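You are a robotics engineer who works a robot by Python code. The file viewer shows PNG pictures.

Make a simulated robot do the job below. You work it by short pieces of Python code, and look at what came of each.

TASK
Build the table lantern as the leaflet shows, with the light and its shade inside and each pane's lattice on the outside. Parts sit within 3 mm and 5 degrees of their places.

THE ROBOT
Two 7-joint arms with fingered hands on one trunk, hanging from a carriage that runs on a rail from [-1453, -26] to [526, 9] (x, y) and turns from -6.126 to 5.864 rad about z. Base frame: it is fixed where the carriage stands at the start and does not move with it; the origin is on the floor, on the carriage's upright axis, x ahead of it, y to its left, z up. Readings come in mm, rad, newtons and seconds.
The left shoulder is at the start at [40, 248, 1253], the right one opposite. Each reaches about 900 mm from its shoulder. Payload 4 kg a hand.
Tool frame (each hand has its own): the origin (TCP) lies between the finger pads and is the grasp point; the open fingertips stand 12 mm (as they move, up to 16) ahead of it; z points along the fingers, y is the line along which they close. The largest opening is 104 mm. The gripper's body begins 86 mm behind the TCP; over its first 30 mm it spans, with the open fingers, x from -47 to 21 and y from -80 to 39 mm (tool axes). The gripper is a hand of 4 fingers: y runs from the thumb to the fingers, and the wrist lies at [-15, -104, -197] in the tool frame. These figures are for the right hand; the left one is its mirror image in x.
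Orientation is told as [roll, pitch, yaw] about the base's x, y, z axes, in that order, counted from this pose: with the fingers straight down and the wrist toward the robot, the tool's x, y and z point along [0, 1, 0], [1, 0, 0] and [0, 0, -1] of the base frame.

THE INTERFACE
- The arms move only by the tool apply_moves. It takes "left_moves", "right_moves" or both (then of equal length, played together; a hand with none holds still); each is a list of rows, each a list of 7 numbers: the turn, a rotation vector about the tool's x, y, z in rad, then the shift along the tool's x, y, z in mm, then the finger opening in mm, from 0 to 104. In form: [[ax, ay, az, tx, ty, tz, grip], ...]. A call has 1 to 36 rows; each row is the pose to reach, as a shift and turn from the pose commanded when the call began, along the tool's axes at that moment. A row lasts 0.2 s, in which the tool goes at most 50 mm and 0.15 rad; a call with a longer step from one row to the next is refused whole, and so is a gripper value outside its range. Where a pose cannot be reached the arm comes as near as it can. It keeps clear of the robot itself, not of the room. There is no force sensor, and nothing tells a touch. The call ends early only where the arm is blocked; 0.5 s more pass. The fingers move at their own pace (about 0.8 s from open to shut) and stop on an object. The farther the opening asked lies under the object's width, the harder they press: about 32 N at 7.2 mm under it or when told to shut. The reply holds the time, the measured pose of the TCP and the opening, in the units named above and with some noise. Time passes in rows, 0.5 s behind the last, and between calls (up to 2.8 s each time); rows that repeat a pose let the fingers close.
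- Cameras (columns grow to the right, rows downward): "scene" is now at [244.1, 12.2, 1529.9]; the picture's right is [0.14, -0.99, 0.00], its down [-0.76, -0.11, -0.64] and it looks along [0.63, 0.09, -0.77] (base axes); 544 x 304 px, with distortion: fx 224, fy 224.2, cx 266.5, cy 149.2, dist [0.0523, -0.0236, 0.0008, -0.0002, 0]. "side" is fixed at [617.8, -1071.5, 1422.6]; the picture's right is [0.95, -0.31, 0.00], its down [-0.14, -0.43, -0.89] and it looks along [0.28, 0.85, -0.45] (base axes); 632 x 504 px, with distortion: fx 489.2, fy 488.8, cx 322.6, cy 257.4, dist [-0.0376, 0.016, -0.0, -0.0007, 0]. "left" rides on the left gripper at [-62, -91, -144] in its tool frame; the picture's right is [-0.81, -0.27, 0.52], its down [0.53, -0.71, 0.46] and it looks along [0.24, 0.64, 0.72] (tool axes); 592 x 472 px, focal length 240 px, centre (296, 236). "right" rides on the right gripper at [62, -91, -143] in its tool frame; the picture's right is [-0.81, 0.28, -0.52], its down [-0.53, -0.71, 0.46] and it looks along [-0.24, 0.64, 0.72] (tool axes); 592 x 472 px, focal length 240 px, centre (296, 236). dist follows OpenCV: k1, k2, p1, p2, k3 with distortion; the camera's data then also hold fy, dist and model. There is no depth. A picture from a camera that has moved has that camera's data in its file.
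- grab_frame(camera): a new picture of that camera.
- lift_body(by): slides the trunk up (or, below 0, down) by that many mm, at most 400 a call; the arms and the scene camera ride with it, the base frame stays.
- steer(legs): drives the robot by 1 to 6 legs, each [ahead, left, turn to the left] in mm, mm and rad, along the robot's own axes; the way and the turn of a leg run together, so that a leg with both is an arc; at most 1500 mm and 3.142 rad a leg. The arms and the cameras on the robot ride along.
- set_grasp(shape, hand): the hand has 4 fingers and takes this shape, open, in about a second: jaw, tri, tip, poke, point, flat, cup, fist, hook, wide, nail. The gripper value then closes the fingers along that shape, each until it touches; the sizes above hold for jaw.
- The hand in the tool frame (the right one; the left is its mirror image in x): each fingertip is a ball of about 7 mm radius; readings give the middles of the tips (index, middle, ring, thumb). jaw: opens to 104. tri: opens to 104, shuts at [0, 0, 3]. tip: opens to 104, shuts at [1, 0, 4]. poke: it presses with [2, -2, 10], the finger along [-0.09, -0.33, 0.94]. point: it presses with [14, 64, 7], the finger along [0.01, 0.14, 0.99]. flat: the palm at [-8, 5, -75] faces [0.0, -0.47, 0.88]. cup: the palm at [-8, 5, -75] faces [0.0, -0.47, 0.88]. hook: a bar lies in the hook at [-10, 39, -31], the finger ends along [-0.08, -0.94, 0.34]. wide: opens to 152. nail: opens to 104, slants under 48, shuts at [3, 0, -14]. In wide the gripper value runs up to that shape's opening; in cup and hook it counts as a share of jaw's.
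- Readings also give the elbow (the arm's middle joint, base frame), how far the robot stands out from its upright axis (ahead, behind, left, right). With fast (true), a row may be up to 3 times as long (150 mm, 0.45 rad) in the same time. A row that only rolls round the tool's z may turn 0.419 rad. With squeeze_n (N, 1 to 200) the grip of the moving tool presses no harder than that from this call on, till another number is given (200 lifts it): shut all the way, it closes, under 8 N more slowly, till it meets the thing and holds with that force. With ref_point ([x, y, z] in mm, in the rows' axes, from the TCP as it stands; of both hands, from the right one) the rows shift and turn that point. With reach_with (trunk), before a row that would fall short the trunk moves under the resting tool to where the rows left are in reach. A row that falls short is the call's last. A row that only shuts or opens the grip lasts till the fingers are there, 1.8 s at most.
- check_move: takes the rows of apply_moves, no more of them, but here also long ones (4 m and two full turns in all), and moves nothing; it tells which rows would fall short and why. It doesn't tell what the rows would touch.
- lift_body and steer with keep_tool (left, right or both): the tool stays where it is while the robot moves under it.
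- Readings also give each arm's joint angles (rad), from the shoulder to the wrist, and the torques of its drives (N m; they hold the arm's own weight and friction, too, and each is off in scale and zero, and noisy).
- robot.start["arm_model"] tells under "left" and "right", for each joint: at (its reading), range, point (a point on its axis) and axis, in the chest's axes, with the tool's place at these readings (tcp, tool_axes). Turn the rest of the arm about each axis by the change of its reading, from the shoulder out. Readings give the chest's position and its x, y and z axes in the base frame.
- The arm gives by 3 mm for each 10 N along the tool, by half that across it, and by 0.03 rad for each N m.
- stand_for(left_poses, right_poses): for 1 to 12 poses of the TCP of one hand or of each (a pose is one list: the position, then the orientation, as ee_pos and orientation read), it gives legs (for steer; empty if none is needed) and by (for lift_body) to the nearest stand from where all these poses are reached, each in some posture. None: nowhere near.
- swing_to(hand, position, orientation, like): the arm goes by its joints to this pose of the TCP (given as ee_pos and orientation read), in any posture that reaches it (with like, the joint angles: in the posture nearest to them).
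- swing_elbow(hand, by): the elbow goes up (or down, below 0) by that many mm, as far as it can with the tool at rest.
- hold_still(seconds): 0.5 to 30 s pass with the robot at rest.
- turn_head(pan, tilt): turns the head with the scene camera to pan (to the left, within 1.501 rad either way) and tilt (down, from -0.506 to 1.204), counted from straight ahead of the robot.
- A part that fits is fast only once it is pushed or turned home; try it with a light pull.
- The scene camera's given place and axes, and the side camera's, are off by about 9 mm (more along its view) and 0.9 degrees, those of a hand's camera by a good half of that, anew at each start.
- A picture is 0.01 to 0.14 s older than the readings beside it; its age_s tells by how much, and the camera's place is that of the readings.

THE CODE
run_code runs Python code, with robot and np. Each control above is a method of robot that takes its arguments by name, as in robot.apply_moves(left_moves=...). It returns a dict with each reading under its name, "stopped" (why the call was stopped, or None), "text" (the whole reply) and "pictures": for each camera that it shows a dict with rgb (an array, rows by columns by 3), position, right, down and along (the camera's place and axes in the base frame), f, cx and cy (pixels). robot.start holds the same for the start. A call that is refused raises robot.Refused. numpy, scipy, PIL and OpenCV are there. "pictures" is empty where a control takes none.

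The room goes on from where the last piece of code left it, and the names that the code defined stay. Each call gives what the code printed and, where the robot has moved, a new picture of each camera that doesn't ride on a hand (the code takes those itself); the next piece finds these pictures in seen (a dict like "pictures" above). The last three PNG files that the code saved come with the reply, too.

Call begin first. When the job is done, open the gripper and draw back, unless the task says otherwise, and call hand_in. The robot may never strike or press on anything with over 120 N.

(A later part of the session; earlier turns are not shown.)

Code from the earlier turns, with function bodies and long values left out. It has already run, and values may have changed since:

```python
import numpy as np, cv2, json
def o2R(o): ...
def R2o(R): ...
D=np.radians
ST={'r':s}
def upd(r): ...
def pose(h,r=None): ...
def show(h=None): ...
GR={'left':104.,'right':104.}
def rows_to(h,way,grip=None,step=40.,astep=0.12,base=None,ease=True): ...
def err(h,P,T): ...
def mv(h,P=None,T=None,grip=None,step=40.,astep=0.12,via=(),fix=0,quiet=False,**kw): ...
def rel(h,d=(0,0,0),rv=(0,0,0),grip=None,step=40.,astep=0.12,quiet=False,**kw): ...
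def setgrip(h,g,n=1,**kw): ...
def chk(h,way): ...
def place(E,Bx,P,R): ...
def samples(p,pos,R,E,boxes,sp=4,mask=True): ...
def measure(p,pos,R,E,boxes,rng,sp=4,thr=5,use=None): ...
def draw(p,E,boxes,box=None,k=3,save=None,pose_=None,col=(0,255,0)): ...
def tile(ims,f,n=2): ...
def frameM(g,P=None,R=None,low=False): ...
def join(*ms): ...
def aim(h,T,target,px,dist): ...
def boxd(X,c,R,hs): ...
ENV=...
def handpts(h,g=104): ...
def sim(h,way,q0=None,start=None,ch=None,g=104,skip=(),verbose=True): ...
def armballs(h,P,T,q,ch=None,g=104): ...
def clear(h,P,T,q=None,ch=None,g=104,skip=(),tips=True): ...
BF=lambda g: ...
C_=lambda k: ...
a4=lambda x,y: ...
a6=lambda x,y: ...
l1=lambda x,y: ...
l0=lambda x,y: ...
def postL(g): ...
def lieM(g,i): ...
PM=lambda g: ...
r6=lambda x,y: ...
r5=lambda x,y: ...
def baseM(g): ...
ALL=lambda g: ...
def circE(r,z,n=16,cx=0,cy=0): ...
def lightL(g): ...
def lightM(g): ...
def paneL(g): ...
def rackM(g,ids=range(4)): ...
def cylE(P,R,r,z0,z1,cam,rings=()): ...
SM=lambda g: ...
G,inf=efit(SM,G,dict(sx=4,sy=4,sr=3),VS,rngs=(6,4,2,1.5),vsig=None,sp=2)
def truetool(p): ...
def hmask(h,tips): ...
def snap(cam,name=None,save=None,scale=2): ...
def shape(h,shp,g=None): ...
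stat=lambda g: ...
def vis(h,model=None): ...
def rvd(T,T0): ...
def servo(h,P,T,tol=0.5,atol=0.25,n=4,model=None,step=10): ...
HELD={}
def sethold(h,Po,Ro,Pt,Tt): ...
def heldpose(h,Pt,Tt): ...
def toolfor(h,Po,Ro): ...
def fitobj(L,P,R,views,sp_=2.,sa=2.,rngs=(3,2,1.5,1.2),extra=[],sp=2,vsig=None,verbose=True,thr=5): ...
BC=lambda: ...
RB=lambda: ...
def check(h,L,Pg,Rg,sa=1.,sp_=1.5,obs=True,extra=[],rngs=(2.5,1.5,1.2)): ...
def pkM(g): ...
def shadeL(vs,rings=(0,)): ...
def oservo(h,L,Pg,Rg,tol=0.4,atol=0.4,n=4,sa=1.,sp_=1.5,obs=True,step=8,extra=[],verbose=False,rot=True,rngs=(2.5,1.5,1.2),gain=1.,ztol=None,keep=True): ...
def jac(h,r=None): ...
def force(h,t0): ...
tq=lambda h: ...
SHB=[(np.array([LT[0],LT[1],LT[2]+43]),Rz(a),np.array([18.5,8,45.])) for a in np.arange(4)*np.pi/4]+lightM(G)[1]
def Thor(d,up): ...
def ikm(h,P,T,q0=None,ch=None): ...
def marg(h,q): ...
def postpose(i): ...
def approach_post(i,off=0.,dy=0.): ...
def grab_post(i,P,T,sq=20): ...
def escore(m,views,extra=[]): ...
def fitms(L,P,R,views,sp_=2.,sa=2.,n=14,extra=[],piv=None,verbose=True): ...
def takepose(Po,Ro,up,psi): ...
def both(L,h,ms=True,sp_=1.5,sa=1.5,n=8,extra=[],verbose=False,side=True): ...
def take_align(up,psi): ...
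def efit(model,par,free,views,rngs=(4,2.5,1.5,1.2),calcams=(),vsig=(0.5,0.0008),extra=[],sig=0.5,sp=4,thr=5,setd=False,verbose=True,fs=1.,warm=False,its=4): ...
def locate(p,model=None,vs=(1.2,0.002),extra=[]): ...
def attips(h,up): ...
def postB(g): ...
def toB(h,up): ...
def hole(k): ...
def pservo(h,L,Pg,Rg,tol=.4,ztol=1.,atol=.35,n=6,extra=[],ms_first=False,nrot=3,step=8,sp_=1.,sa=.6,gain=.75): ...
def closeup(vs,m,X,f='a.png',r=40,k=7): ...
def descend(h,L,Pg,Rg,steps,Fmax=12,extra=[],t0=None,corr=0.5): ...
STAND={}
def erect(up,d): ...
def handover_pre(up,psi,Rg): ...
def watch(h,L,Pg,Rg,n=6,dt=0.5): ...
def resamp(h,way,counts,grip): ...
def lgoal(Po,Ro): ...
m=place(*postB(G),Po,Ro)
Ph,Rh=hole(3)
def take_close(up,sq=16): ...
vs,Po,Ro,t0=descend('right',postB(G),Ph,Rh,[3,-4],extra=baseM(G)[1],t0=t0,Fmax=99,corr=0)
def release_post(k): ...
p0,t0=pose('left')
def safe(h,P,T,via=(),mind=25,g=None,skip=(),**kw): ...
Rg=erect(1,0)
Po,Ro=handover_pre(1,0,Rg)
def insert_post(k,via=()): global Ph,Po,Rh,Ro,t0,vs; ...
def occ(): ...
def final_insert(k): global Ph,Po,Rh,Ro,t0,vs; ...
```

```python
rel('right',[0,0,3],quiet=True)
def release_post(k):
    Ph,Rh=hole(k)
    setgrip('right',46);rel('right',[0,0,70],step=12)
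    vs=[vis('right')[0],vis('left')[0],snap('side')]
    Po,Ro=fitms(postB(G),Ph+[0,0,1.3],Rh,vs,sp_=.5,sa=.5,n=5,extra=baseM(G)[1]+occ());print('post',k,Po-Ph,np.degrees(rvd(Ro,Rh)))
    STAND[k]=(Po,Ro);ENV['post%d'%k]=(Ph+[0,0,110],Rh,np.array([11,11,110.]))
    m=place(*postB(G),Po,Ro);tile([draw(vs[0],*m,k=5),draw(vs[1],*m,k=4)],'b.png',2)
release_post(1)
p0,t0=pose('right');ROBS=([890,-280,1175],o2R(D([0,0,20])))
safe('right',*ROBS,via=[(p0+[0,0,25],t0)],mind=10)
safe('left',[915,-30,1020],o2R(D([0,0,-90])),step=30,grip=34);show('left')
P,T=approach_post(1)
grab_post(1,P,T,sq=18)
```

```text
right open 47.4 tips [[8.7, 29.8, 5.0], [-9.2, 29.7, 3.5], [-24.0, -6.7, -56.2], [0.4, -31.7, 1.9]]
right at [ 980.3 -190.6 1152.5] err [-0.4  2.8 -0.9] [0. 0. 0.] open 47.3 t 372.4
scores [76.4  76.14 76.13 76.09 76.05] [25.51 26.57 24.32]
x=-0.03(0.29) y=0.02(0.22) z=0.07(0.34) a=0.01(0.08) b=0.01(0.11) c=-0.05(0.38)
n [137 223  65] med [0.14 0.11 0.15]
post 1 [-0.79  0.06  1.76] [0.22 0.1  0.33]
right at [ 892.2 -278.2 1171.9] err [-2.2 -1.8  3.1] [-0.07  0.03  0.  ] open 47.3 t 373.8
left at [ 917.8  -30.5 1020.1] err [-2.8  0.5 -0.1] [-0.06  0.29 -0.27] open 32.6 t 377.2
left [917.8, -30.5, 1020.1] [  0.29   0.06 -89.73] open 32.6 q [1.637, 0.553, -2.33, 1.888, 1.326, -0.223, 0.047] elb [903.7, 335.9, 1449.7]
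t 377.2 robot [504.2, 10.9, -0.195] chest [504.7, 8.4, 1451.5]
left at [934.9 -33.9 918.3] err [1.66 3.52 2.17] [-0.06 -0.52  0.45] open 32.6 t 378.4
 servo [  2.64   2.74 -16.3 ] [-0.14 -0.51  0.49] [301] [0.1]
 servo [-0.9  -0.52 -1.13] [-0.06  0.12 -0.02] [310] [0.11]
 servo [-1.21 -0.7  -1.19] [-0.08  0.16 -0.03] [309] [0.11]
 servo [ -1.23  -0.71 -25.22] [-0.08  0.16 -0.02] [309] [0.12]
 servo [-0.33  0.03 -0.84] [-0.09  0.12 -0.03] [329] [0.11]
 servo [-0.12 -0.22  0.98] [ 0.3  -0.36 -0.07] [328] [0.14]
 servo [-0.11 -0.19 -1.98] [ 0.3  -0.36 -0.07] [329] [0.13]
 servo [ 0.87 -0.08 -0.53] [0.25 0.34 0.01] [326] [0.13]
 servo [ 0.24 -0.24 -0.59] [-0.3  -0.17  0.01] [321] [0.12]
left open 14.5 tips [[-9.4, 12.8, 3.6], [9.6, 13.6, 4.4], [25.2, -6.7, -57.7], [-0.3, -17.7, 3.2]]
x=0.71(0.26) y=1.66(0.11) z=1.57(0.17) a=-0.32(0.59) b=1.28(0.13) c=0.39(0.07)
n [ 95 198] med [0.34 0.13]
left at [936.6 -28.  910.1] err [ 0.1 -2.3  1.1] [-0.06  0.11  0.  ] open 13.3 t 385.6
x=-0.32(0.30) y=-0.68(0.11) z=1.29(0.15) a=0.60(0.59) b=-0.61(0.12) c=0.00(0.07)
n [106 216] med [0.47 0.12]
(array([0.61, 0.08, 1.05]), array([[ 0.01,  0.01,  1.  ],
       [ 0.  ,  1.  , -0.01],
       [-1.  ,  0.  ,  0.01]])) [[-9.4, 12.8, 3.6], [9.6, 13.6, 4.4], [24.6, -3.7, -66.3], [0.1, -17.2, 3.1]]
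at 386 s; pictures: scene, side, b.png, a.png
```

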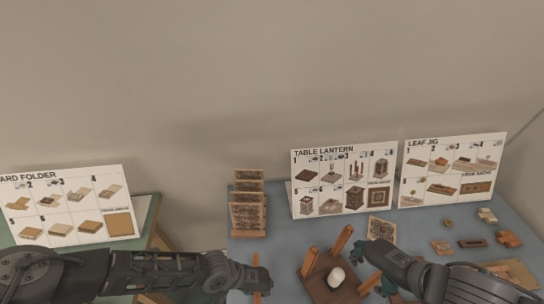

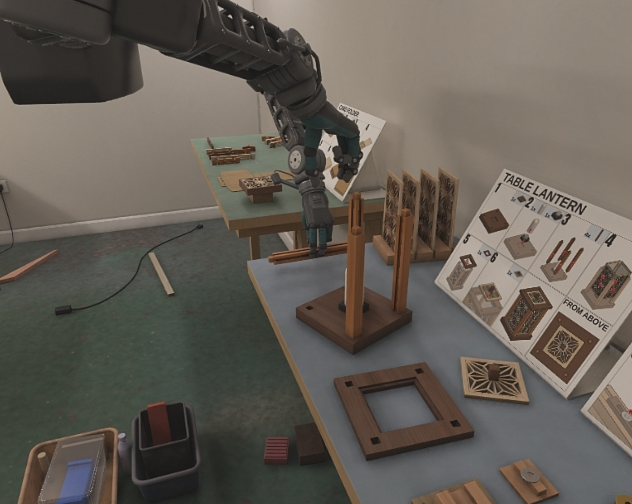

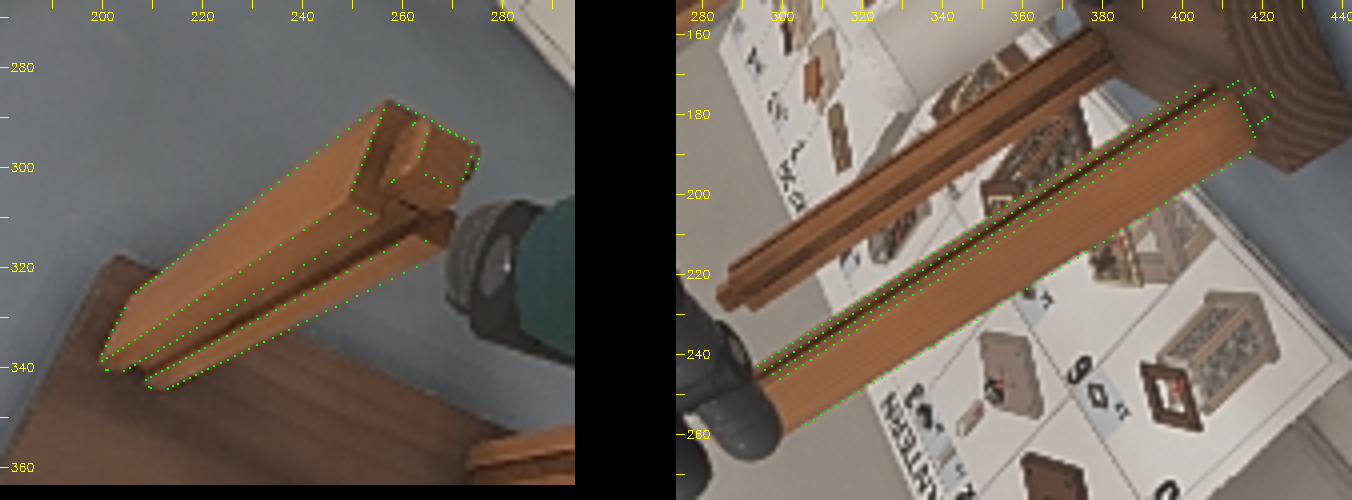

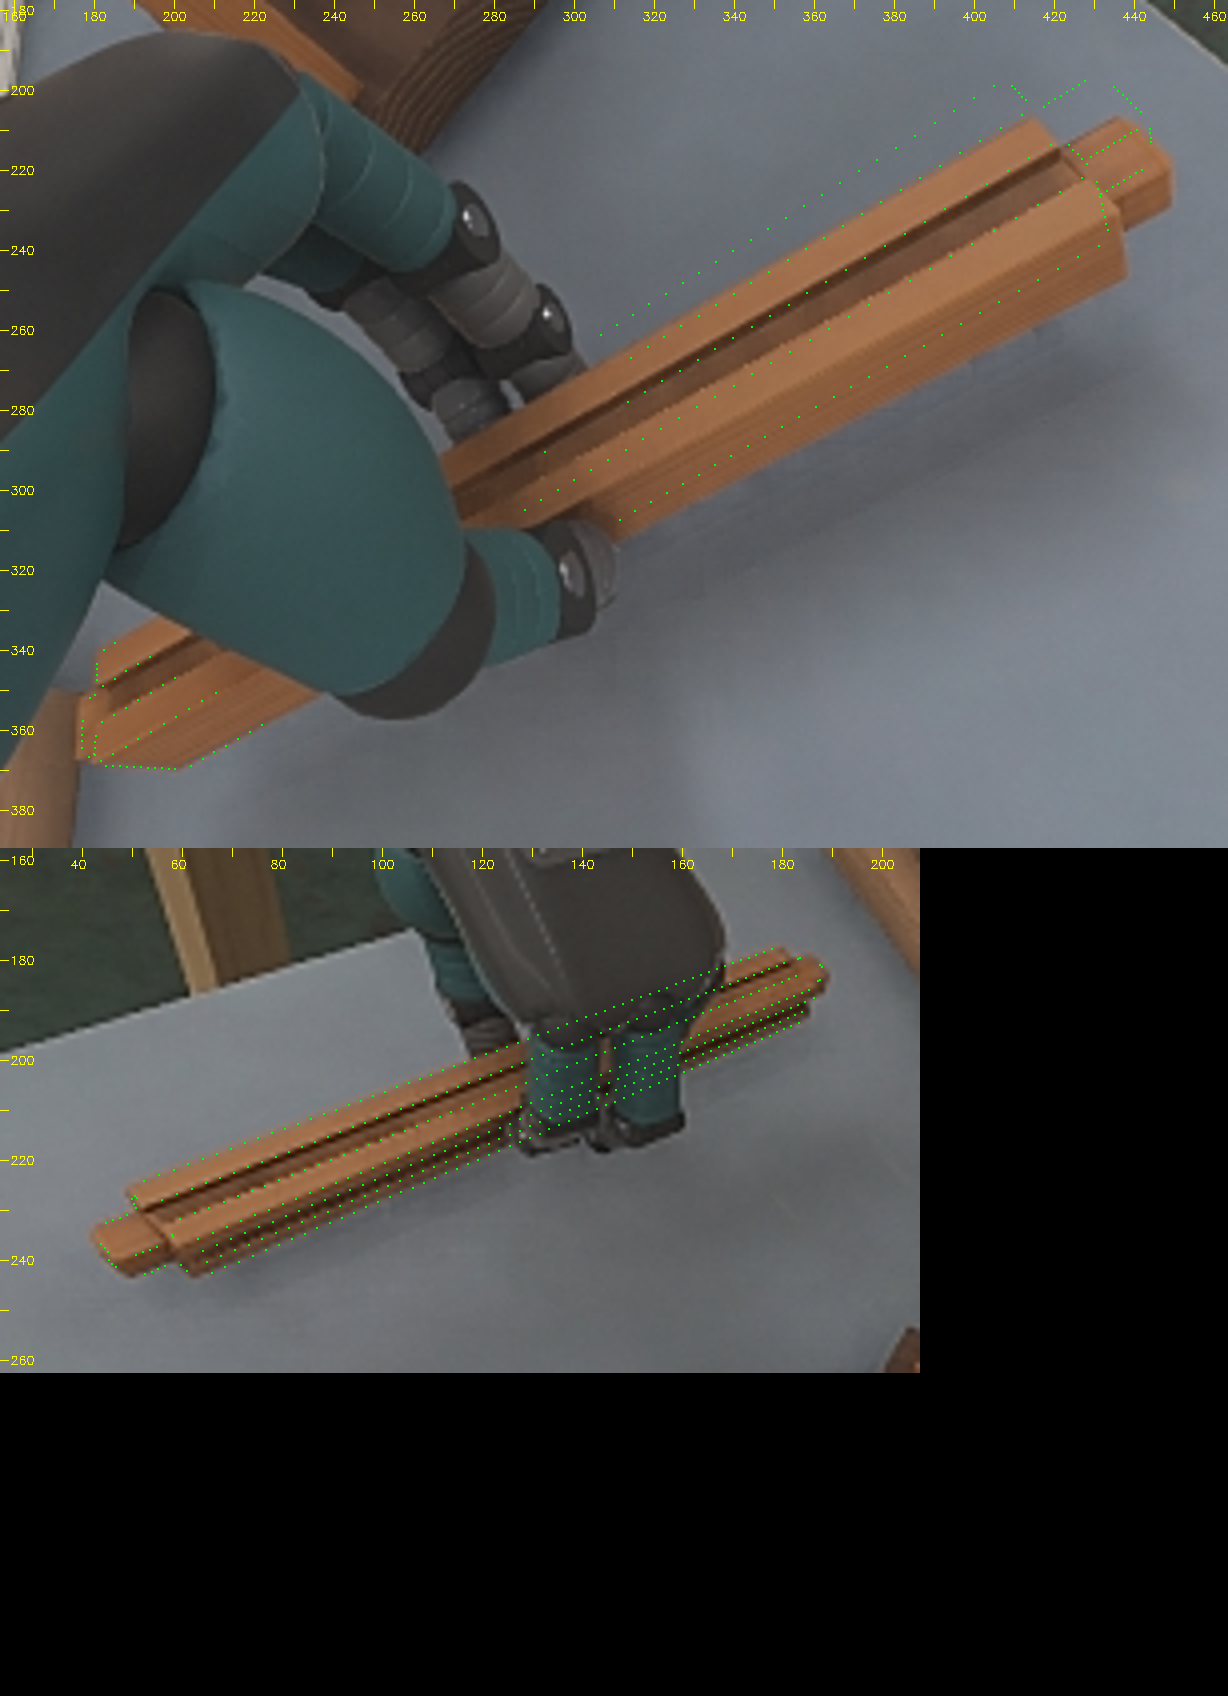

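```python
vs,Po,Ro,_,_=both(postL(G),'left',n=16,sa=2,sp_=2,verbose=True,extra=occ());print(HELD['left'])
Rg=erect(1,0)
Po,Ro=handover_pre(1,0,Rg);show()
Ph,Rh=hole(4);T4=o2R(D([0,0,113.3]))
way=[([880,-130,1135],o2R(D([0,0,60]))),(Ph+[0,0,240],T4),(Ph+[0,0,185],T4)]
chk('right',way);sim('right',way,g=22,skip=('other',))
```

```text
scores [73.44 62.77 56.75 56.14 53.21 52.33 51.63 51.31 51.17 50.98 50.83 49.87 49.66 49.62 48.67 48.4 ] [26.82 22.59 24.03]
x=0.03(0.15) y=0.01(0.07) z=0.02(0.11) a=0.04(0.35) b=-0.02(0.09) c=0.01(0.05)
n [216 296 174] med [0.14 0.12 0.21]
(array([ 0.32, -1.86,  4.37]), array([[-0.03, -0.01,  1.  ],
       [ 0.01,  1.  ,  0.01],
       [-1.  ,  0.01, -0.03]]))
every row is in reach
left fingertips at the last pose, as now bent (base frame): [[919.0, -66.0, 1036.0], [920.0, -66.0, 1054.0], [851.0, -49.0, 1072.0], [919.0, -36.0, 1045.0]]
left at [ 915.2  -51.  1045.5] err [ 0.42 -0.84 -0.67] [ 0.09  0.13 -0.12] open 13.3 t 390.7
left [915.2, -51.0, 1045.5] [ 88.52  -0.86 -90.18] open 13.3 q [0.867, 0.504, -2.103, 1.874, -1.065, -1.372, 0.508] elb [829.9, 335.5, 1249.0]
t 390.7 robot [504.2, 10.9, -0.195] chest [504.8, 10.7, 1451.0]
  WARN locate left [0.22870676355474484] [232] [ 1.07 -1.35  0.67]
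post [ 919.96  -51.01 1045.61] [-0.85  0.23 -0.24] [ 0.08 -2.04  4.27]
right at [ 917.7  -47.1 1198.9] err [ 2.61 -2.63 -1.3 ] [ 0.18 -0.06  0.04] open 47.3 t 393.1
 servo [  2.76  -1.4  -21.6 ] [0.46 0.61 0.14] [292] [0.13]
 servo [ 1.22  2.18 -2.89] [-0.02  0.23  0.  ] [292] [0.14]
  WARN locate left [0.23235588328327578] [239] [ 1.14 -1.11  0.47]
take err [-2.87  3.27 47.2 ] [ 2.98  1.68 -0.04] post [ 919.22  -50.37 1045.15] [ 0.04 -0.04  1.  ]
take err [ 1.32 -0.98 -2.57] [-0.92 -0.45 -0.11] post [ 918.94  -50.18 1044.46] [ 0.03 -0.03  1.  ]
take err [ 6.79 -2.98 -0.92] [-3.91 -1.92 -6.23] post [ 920.46  -48.11 1045.63] [0.   0.03 1.  ]
take err [3.25 4.42 0.34] [ -1.63   0.83 -13.25] post [ 922.74  -48.54 1045.64] [0.02 0.06 1.  ]
take err [-1.09 -5.87  0.91] [-0.37 -1.63  0.06] post [ 920.34  -47.45 1045.6 ] [-0.01  0.07  1.  ]
[(array([ 1.43, -0.32,  0.65]), [0.20477503786631301]), (array([ 0.13, -0.44, -0.52]), [0.14609469859937968])]
left [914.1, -51.9, 1044.6] [ 87.95  -0.74 -90.07] open 13.1 q [0.864, 0.503, -2.103, 1.868, -1.061, -1.368, 0.515] elb [829.5, 336.8, 1248.4]
right [924.4, -41.8, 1133.4] [ -3.61   0.06 -19.94] open 47.3 q [1.508, 0.229, -1.864, 1.981, 0.812, -1.625, 1.977] elb [802.8, -347.3, 1428.1]
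t 397.9 robot [504.2, 10.9, -0.195] chest [504.8, 9.4, 1453.2]
every row is in reach
right fingertips at the last pose, as now bent (base frame): [[841.0, -219.0, 1070.0], [858.0, -212.0, 1070.0], [887.0, -239.0, 1130.0], [874.0, -272.0, 1072.0]]
sim right ikerr 0.0 (59.9, 'post3', 'hand7') q [ 1.41  0.94 -1.87  1.81  2.07 -1.07 -1.57]
at 398 s; pictures: scene, side, a.png, b.png
```

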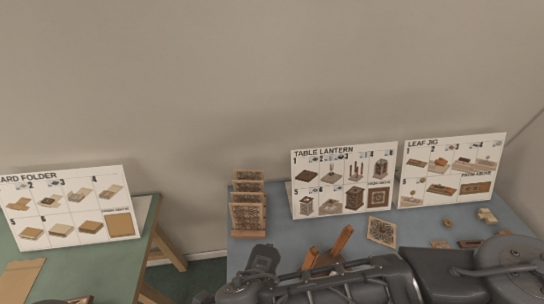

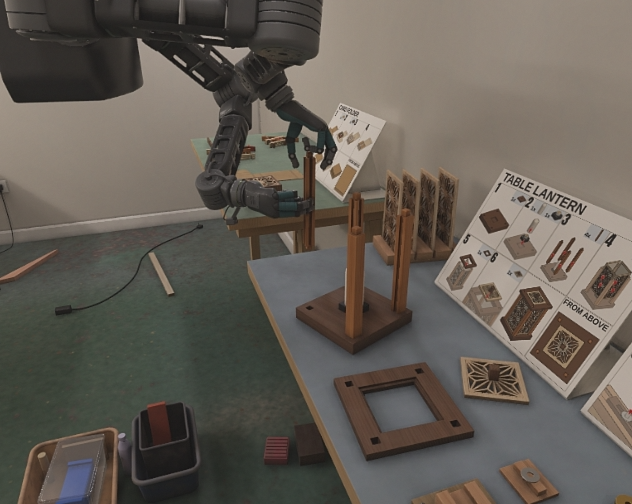

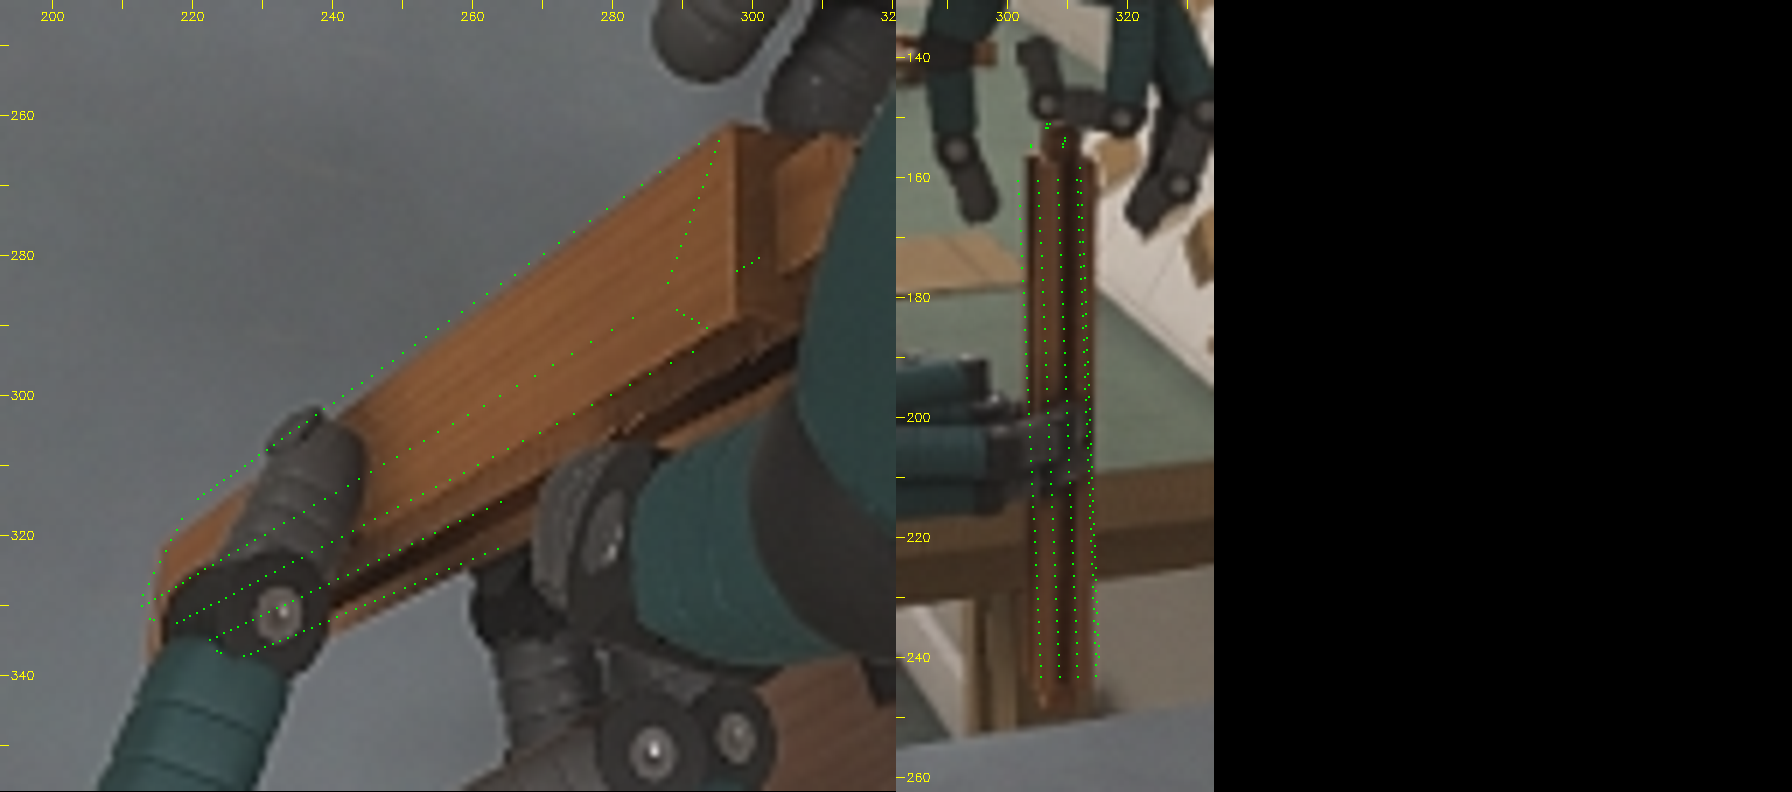

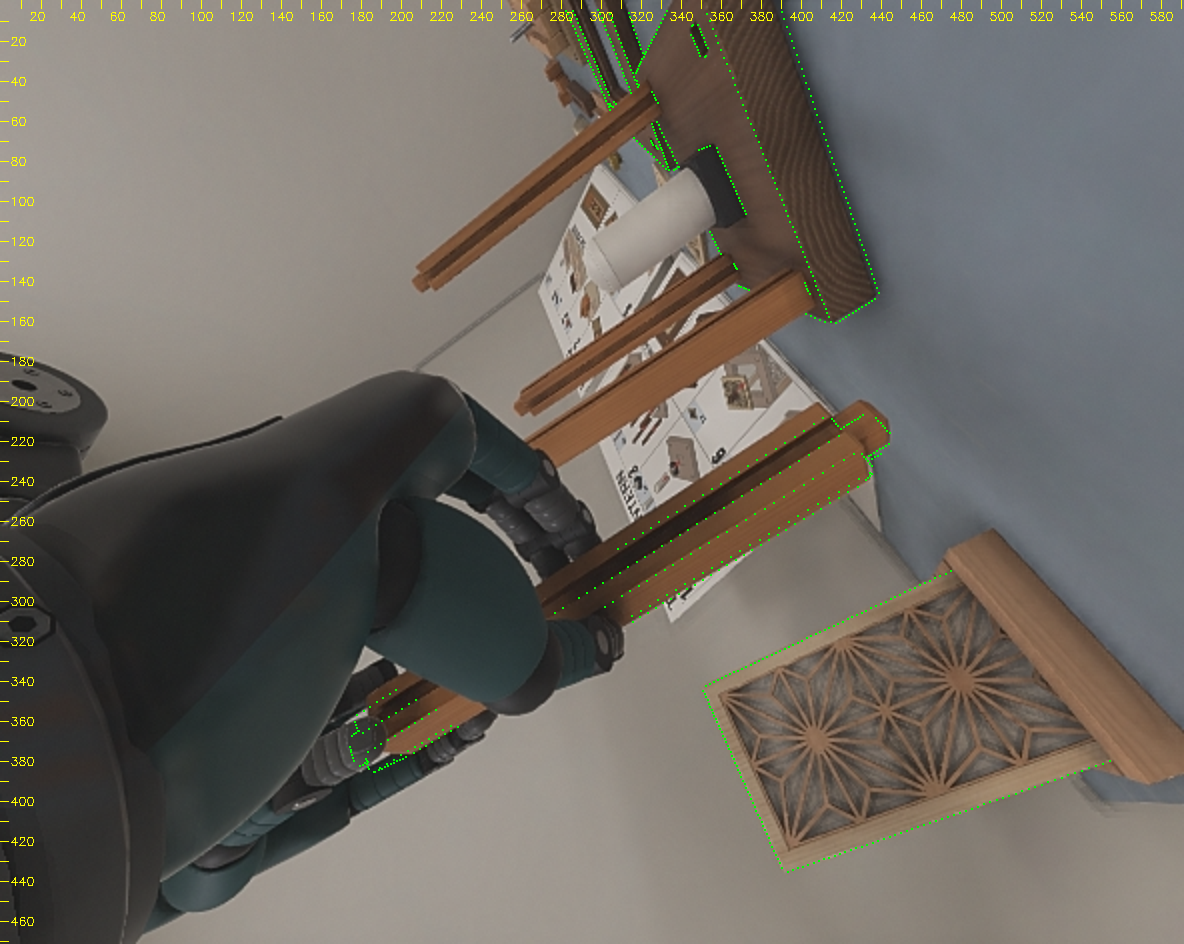

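```python
NOM=(np.array([0.3,-1.2,4.]),np.array([[0,0,1],[0,1,0],[-1,0,0.]]))
def take_align(up,psi):
    for i in range(5):
        HELD['left']=NOM
        vs,Po,Ro,_,(Pq,Tq)=both(postL(G),'left',n=24,sp_=1,sa=(2,2,1),extra=occ());P,T=takepose(Po,Ro,up,psi);e=P-Pq;a=rvd(T,Tq)
        sc=escore(place(*postL(G),Po,Ro),vs,occ())[1];print('take err',Tq.T@e,np.degrees(a),'post',Po,Ro[:,2],np.array(sc))
        if sc[0]<22: raise Exception('poor fit')
        if np.abs((Tq.T@e)[:2]).max()<.6 and abs(e[2])<1.5 and np.degrees(np.abs(a).max())<.7 or i==4: break
        rel('right',e*(1 if np.linalg.norm(e)>3 else .75),a if np.degrees(np.abs(a).max())>.6 else a*0,step=10,astep=.08,quiet=True)
    return vs,Po,Ro,Pq,Tq
vs,Po,Ro,Pq,Tq=take_align(1,0)
m=place(*postL(G),Po,Ro);tile([draw(vs[1],*m,k=7),draw(vs[2],*m,k=6)],'a.png',2);draw(vs[0],*m,k=3,save='b.png')
```

```text
take err [-4.11 -1.98  1.23] [ 1.34  1.85 19.89] post [ 919.25  -49.89 1045.43] [0.04 0.05 1.  ] [25.37 20.69 20.33]
take err [-0.95  1.09  0.19] [ 1.53 -0.14 -0.21] post [ 918.85  -50.26 1045.72] [0.03 0.02 1.  ] [25.4  13.16 19.51]
take err [-10.07  -0.61   0.96] [ 3.38 -0.32  0.47] post [ 919.82  -54.32 1045.3 ] [ 0.03 -0.03  1.  ] [11.66 11.14 16.86]
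Traceback (most recent call last):
  File "code79", line 12, in <module>
    vs,Po,Ro,Pq,Tq=take_align(1,0)
                   ~~~~~~~~~~^^^^^
  File "code79", line 8, in take_align
    if sc[0]<22: raise Exception('poor fit')
                 ^^^^^^^^^^^^^^^^^^^^^^^^^^^
Exception: poor fit
at 400 s; pictures: scene, side
```

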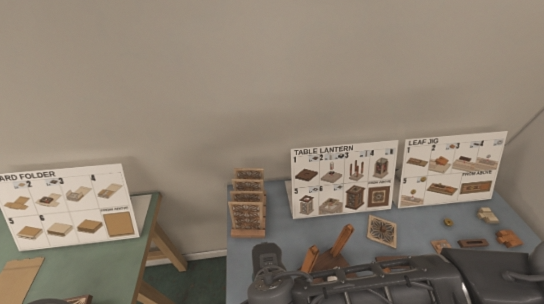

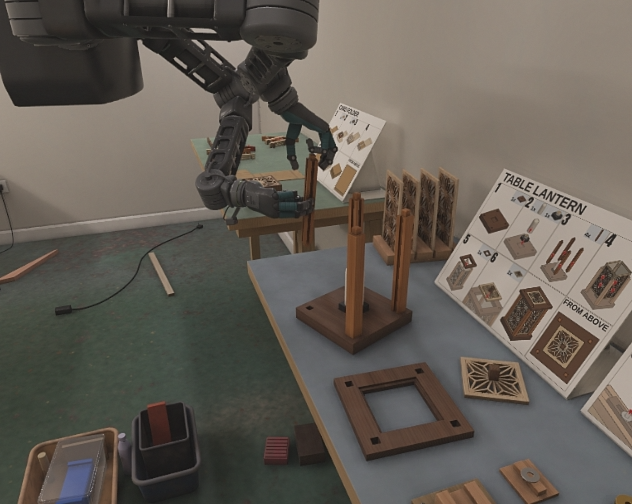

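```python
print(ST['r']['left_fingertips'],ST['r']['left_opening'])
pl,Pl,Tl=vis('left');pr,Pq,Tq=vis('right');ps=snap('side');HELD['left']=NOM
Po,Ro=fitms(postL(G),*heldpose('left',Pl,Tl),[pl],piv=Pl,sp_=1.5,sa=(4,4,3),n=60);print(Po,Ro[:,2],Tl.T@Ro,Tl.T@(Po-Pl))
print(escore(place(*postL(G),Po,Ro),[pl,pr,ps]))
m=place(*postL(G),Po,Ro);tile([draw(pr,*m,k=6,box=(190,230,340,370)),draw(ps,*m,k=6)],'a.png',2);draw(pl,*m,k=4,save='b.png')
```

```text
[[-10.4, 11.8, 3.8], [9.8, 13.9, 3.6], [24.6, -3.7, -66.3], [2.0, -19.1, 3.1]] 12.0
scores [25.8  25.78 25.76 25.7  25.36 24.36 24.34 24.31 24.27 24.01 21.96 18.32 14.27 13.08 12.52 12.33 11.97 11.87 10.91 10.85 10.84 10.84 10.67 10.66 10.63 10.51 10.45 10.35
 10.25 10.23 10.22 10.17 10.14 10.12 10.06 10.05 10.05 10.05 10.02 10.   10.    9.99  9.96  9.94  9.93  9.91  9.88  9.87  9.85  9.84  9.81  9.8   9.78  9.74  9.7   9.6
  9.59  9.47  9.36  9.27] [25.8]
x=-0.22(0.47) y=0.08(0.20) z=0.07(0.22) a=-0.01(0.16) b=-0.02(0.35) c=-0.02(0.39)
n [189] med [0.09]
[ 919.83  -50.32 1045.63] [ 0.05 -0.11  0.99] [[ 0.01 -0.12  0.99]
 [-0.01  0.99  0.12]
 [-1.   -0.01  0.01]] [ 0.68 -2.23  4.65]
(62.60844802856445, [25.801074981689453, 17.965248107910156, 18.842124938964844])
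at 400 s; pictures: a.png, b.png
```

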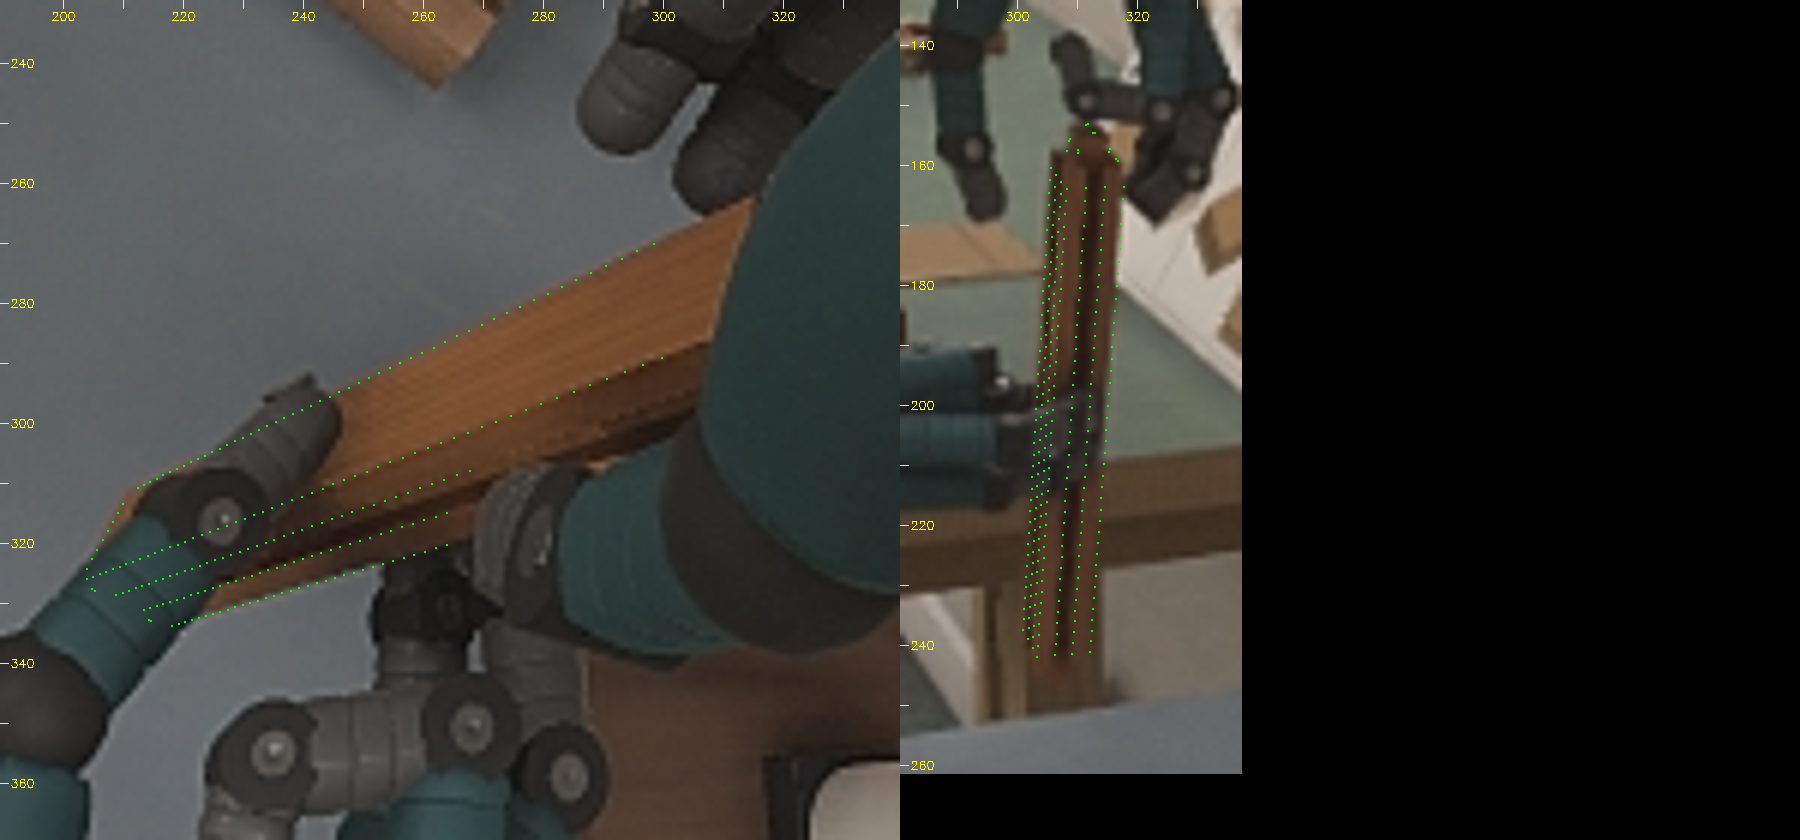

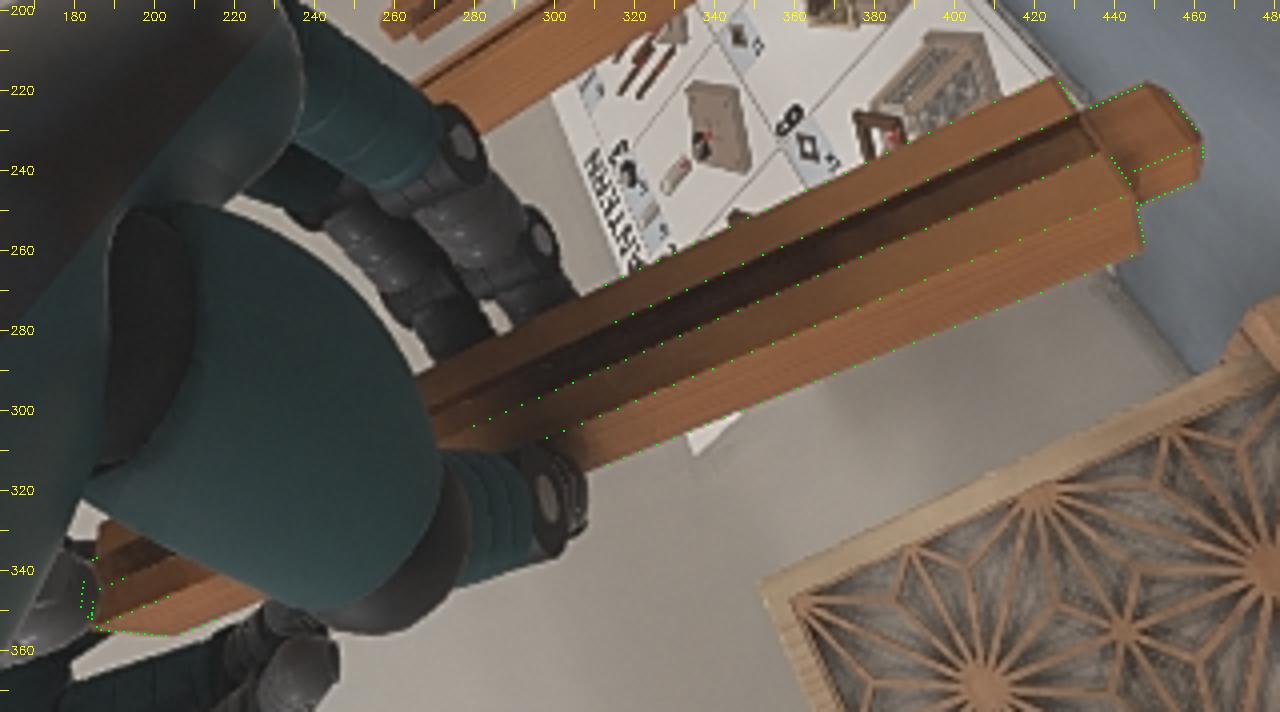

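```python
def lfit(n=30):
    pl,Pl,Tl=vis('left');pr,Pq,Tq=vis('right');ps=snap('side');best=None
    for H0_ in (HELD['left'],NOM):
        HELD['left']=H0_
        Po,Ro=fitms(postL(G),*heldpose('left',Pl,Tl),[pl],piv=Pl,sp_=1.,sa=(3.5,1.5,1.5),n=n,verbose=False);sc=escore(place(*postL(G),Po,Ro),[pl])[0]
        if best is None or sc>best[0]: best=(sc,Po,Ro)
        if sc>24.5: break
    vs=[pl,pr,ps];Po,Ro=fitobj(postL(G),best[1],best[2],vs,sp=3,rngs=(2.5,1.5,1.2),verbose=False,extra=occ());sethold('left',Po,Ro,Pl,Tl)
    print(ST['r']['time_s'],'post',Po,'axis',Ro[:,2]*100,'score',np.array(escore(place(*postL(G),Po,Ro),vs,occ())[1]),ST['r']['left_opening'],ST['r']['left_fingertips'])
    return vs,Po,Ro,Pq,Tq
sethold('left',Po,Ro,Pl,Tl)
setgrip('left',0,squeeze_n=8)
for i in range(4):
    vs,Po,Ro,Pq,Tq=lfit()
    if i<3: upd(robot.hold_still(seconds=0.5))
```

```text
left open 13.2 tips [[-9.4, 11.9, 4.3], [9.8, 13.9, 3.6], [24.6, -3.7, -66.3], [0.1, -18.4, 3.1]]
400.7 post [ 919.69  -50.21 1044.9 ] axis [ 3.36 -5.07 99.81] score [25.67 17.37 18.9 ] 13.2 [[-9.4, 11.9, 4.3], [9.8, 13.9, 3.6], [24.6, -3.7, -66.3], [0.1, -18.4, 3.1]]
401.2 post [ 919.55  -49.7  1044.45] axis [ 2.67 -0.58 99.96] score [25.36 17.95 18.81] 13.2 [[-9.4, 11.9, 4.3], [9.8, 13.9, 3.6], [24.6, -3.7, -66.3], [-0.9, -19.1, 3.2]]
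401.7 post [ 919.55  -49.77 1044.5 ] axis [ 3.11 -0.74 99.95] score [24.81 17.35 18.73] 13.2 [[-9.4, 11.9, 4.3], [9.8, 13.9, 3.6], [24.6, -3.7, -66.3], [-0.9, -19.1, 3.2]]
402.2 post [ 919.51  -49.75 1044.51] axis [ 3.14 -0.75 99.95] score [25.09 17.5  18.86] 13.2 [[-9.4, 11.9, 4.3], [9.8, 13.9, 3.6], [24.6, -3.7, -66.3], [-0.9, -19.1, 3.2]]
at 402 s; pictures: scene, side
```

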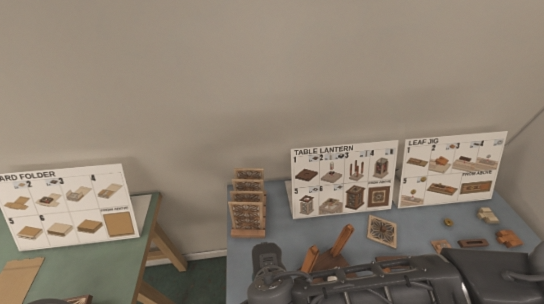

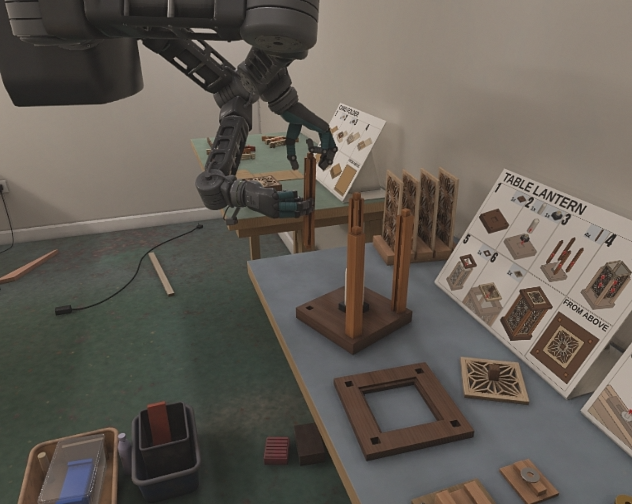

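```python
for i in range(6):
    vs,Po,Ro,Pq,Tq=lfit(15);P,T=takepose(Po,Ro,1,0);e=P-Pq;a=rvd(T,Tq);print('  take err',Tq.T@e,np.degrees(a))
    ok=np.abs((Tq.T@e)[:2]).max()<.7 and abs(e[2])<1.5 and np.degrees(np.abs(a).max())<.8
    if ok or i==5: break
    rel('right',e*(1 if np.linalg.norm(e)>3 else .75),a if np.degrees(np.abs(a).max())>.7 else a*0,step=10,astep=.08,quiet=True)
m=place(*postL(G),Po,Ro);tile([draw(vs[1],*m,k=7),draw(vs[2],*m,k=6)],'a.png',2)
if ok:
    setgrip('right',0,squeeze_n=10)
    vs,Po,Ro,Pq,Tq=lfit(15);sethold('right',Po,Ro,Pq,Tq);print('at tips',attips('right',1),ST['r']['right_fingertips'])
    draw(vs[1],*place(*postL(G),Po,Ro),k=7,save='b.png')
```

```text
402.2 post [ 919.54  -49.71 1044.53] axis [ 3.25 -0.8  99.94] score [25.19 18.37 18.74] 13.2 [[-9.4, 11.9, 4.3], [9.8, 13.9, 3.6], [24.6, -3.7, -66.3], [-0.9, -19.1, 3.2]]
  take err [-3.54 -0.64  1.49] [ 1.93 -0.06 -1.32]
402.8 post [ 919.17  -50.05 1044.66] axis [ 3.41 -0.97 99.94] score [25.21 20.08 18.76] 13.2 [[-9.4, 11.9, 4.3], [9.8, 13.9, 3.6], [24.6, -3.7, -66.3], [-0.9, -19.1, 3.2]]
  take err [ 0.41  0.22 -0.55] [-0.02 -0.18 -0.35]
right open 17.6 tips [[9.0, 12.3, 3.5], [-8.8, 12.0, 3.1], [-24.0, -6.7, -56.2], [-0.7, -18.8, 2.9]]
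404.5 post [ 918.95  -49.79 1044.35] axis [-3.01 -0.52 99.95] score [25.26 19.53 19.09] 13.8 [[-9.4, 11.9, 4.3], [9.8, 13.9, 3.6], [24.6, -3.7, -66.3], [-0.9, -19.1, 3.2]]
at tips [ 0.7  -5.73  3.7 ] [[9.0, 12.3, 3.5], [-8.8, 12.0, 3.1], [-24.0, -6.7, -56.2], [-0.7, -18.8, 2.9]]
at 404 s; pictures: scene, side, a.png, b.png
```

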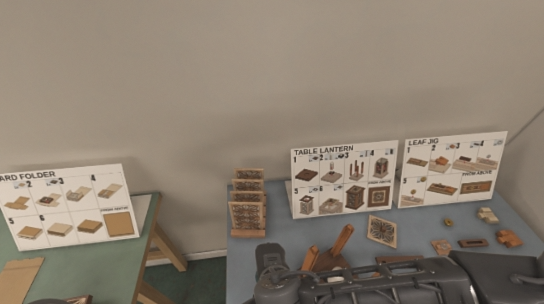

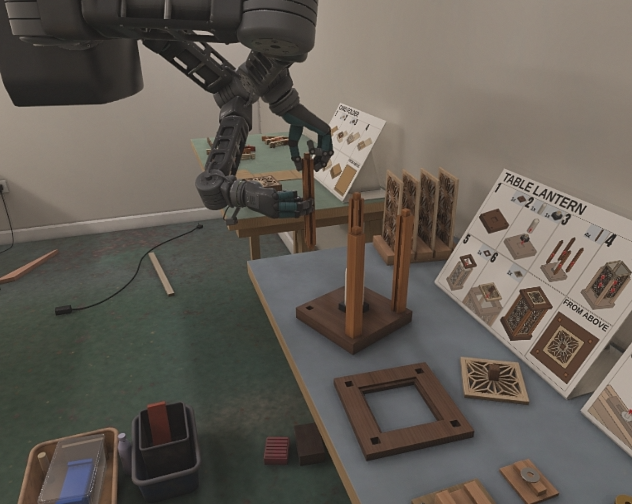

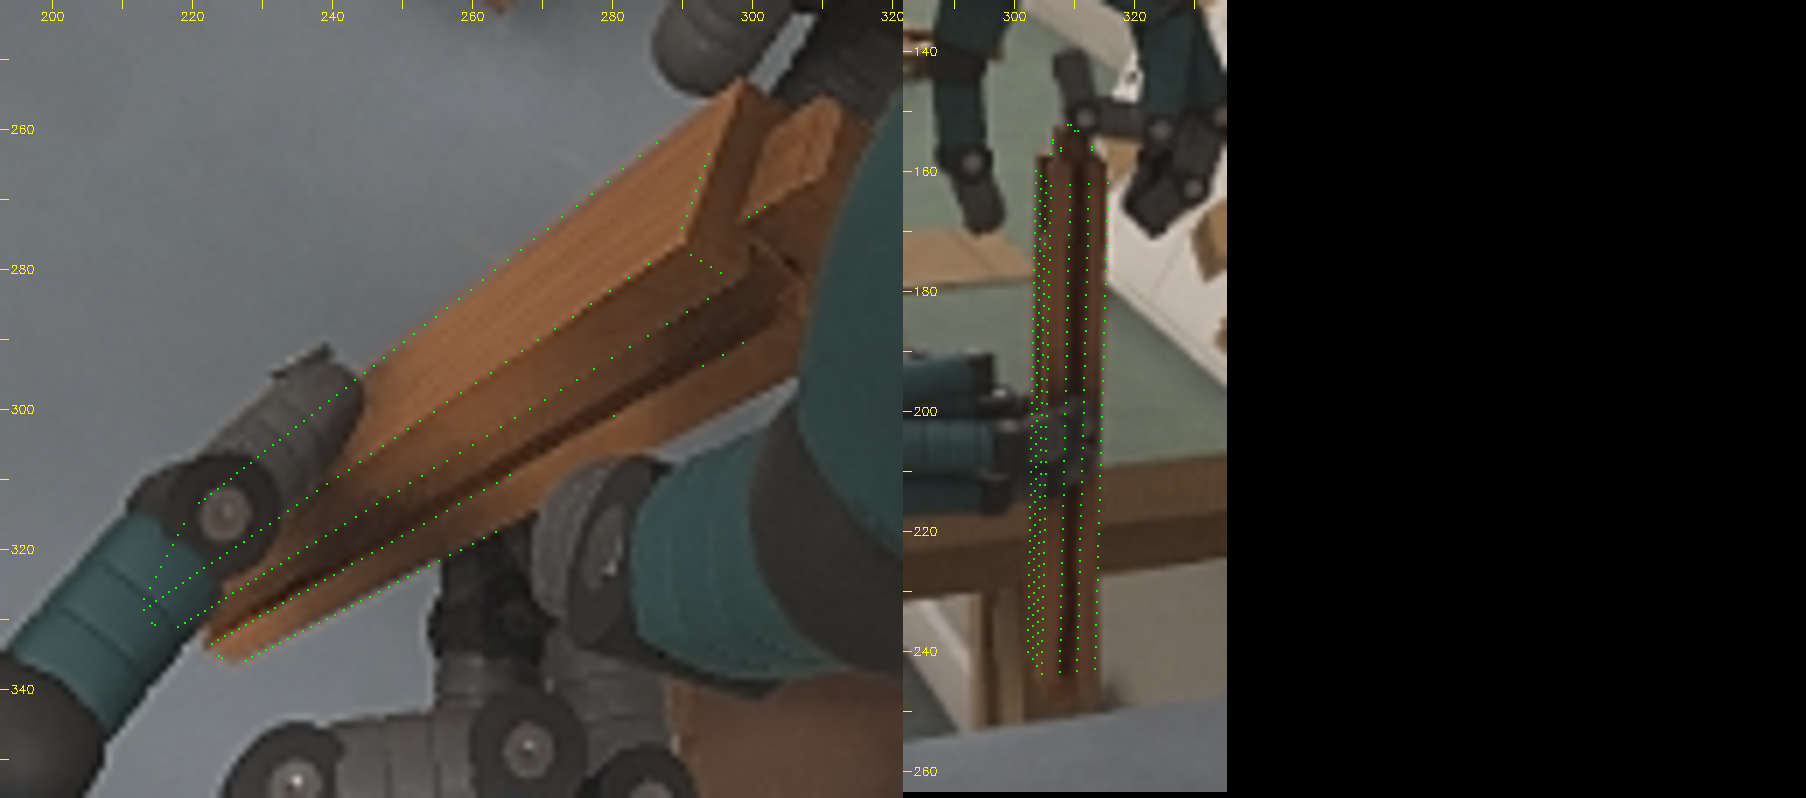

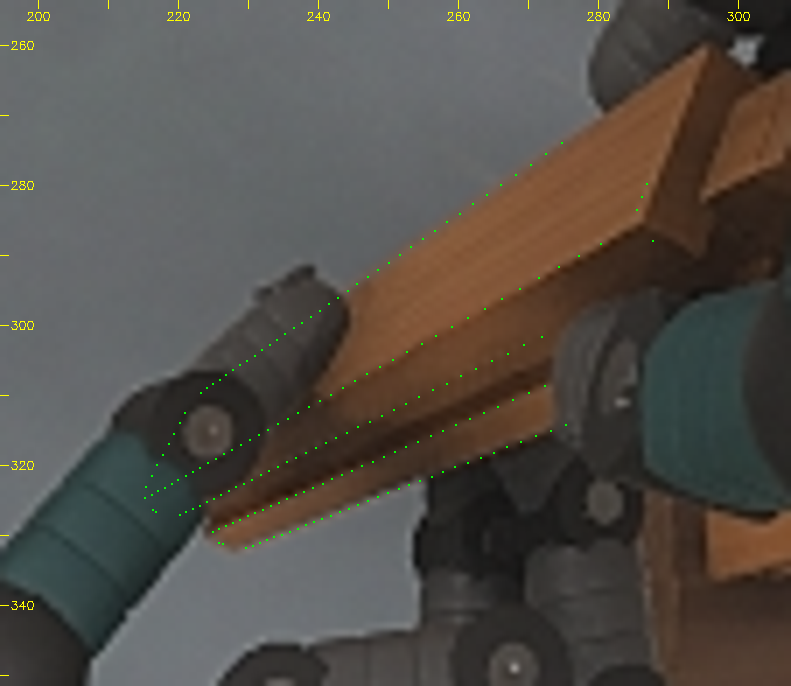

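```python
upd(robot.hold_still(seconds=0.5));print(ST['r']['right_fingertips'],ST['r']['right_opening'])
setgrip('left',48)
p0,t0=pose('left');rel('left',-t0[:,2]*70+[0,25,0],step=25)
pr,Pq,Tq=vis('right');vs=[pr,vis('left')[0],snap('side')]
Po,Ro=fitms(postL(G),*heldpose('right',Pq,Tq),vs,piv=Pq,sp_=1,sa=2,n=20,extra=occ());sethold('right',Po,Ro,Pq,Tq);print(HELD['right'],'at tips',attips('right',1),ST['r']['right_fingertips'])
toB('right',1)
Ph,Rh=hole(4);P,T=toolfor('right',Ph+[0,0,36],Rh);print(P,np.degrees(R2o(T)))
safe('right',P,T,via=[([915,-120,1135],o2R(D([0,0,35]))),([875,-170,1135],o2R(D([0,0,70]))),(P+[0,0,15],T)],step=30,astep=.1,mind=15)
vs,Po,Ro,_,_=both(postB(G),'right',n=16,sa=2,extra=occ(),verbose=True);print(Po-Ph,np.degrees(rvd(Ro,Rh)),HELD['right'])
closeup(vs,join(place(*postB(G),Po,Ro),baseM(G)),Ph+[0,0,20],'c.png')
```

```text
[[9.0, 11.3, 4.8], [-9.3, 9.8, 4.4], [-25.0, -6.5, -61.1], [0.0, -18.4, 3.3]] 13.0
left open 46.9 tips [[-7.6, 30.5, 3.8], [9.1, 30.3, 4.0], [24.8, -7.3, -55.6], [0.5, -31.4, 4.1]]
left at [ 844.   -26.6 1048.9] err [ 0.24  0.09 -1.76] [0.   0.11 0.06] open 47.2 t 407.4
scores [74.25 74.07 74.06 73.97 73.94 73.91 73.91 73.07 72.46 70.57 70.41 66.73 52.66 51.16 50.73 45.08 44.39 43.23 42.95 40.55] [25.17 27.71 21.37]
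x=0.08(0.15) y=-0.03(0.12) z=-0.01(0.27) a=0.02(0.10) b=0.07(0.15) c=-0.00(0.39)
n [137 232 201] med [0.13 0.12 0.36]
(array([ 3.31, -3.19, 87.25]), array([[ 0.04, -1.  , -0.03],
       [-1.  , -0.04, -0.04],
       [ 0.04,  0.03, -1.  ]])) at tips [ 0.55 -6.25  3.7 ] [[9.0, 11.3, 4.8], [-9.3, 9.8, 4.4], [-24.7, -5.1, -66.3], [0.0, -18.4, 3.3]]
[ 858.33 -235.45 1114.45] [ -1.89   2.1  115.48]
right at [ 857.  -234.9 1112.9] err [ 1.33 -0.55  1.55] [-0.11  0.02  0.03] open 12.3 t 412.5
scores [74.42 74.26 74.24 74.18 74.14 74.12 74.11 74.08 71.71 66.08 65.98 65.65 65.53 64.6  38.34 33.99] [28.1  19.59 26.73]
x=0.11(0.15) y=0.18(0.34) z=-0.32(0.41) a=0.08(0.17) b=-0.02(0.08) c=-0.39(0.48)
n [136 141 164] med [0.14 0.12 0.23]
[-1.51  2.71 32.88] [ 0.52  0.08 -0.76] (array([  5.95,   1.46, 189.92]), array([[ 0.05, -1.  , -0.03],
       [-1.  , -0.05, -0.04],
       [ 0.04,  0.03, -1.  ]]))
at 412 s; pictures: scene, side, c.png
```

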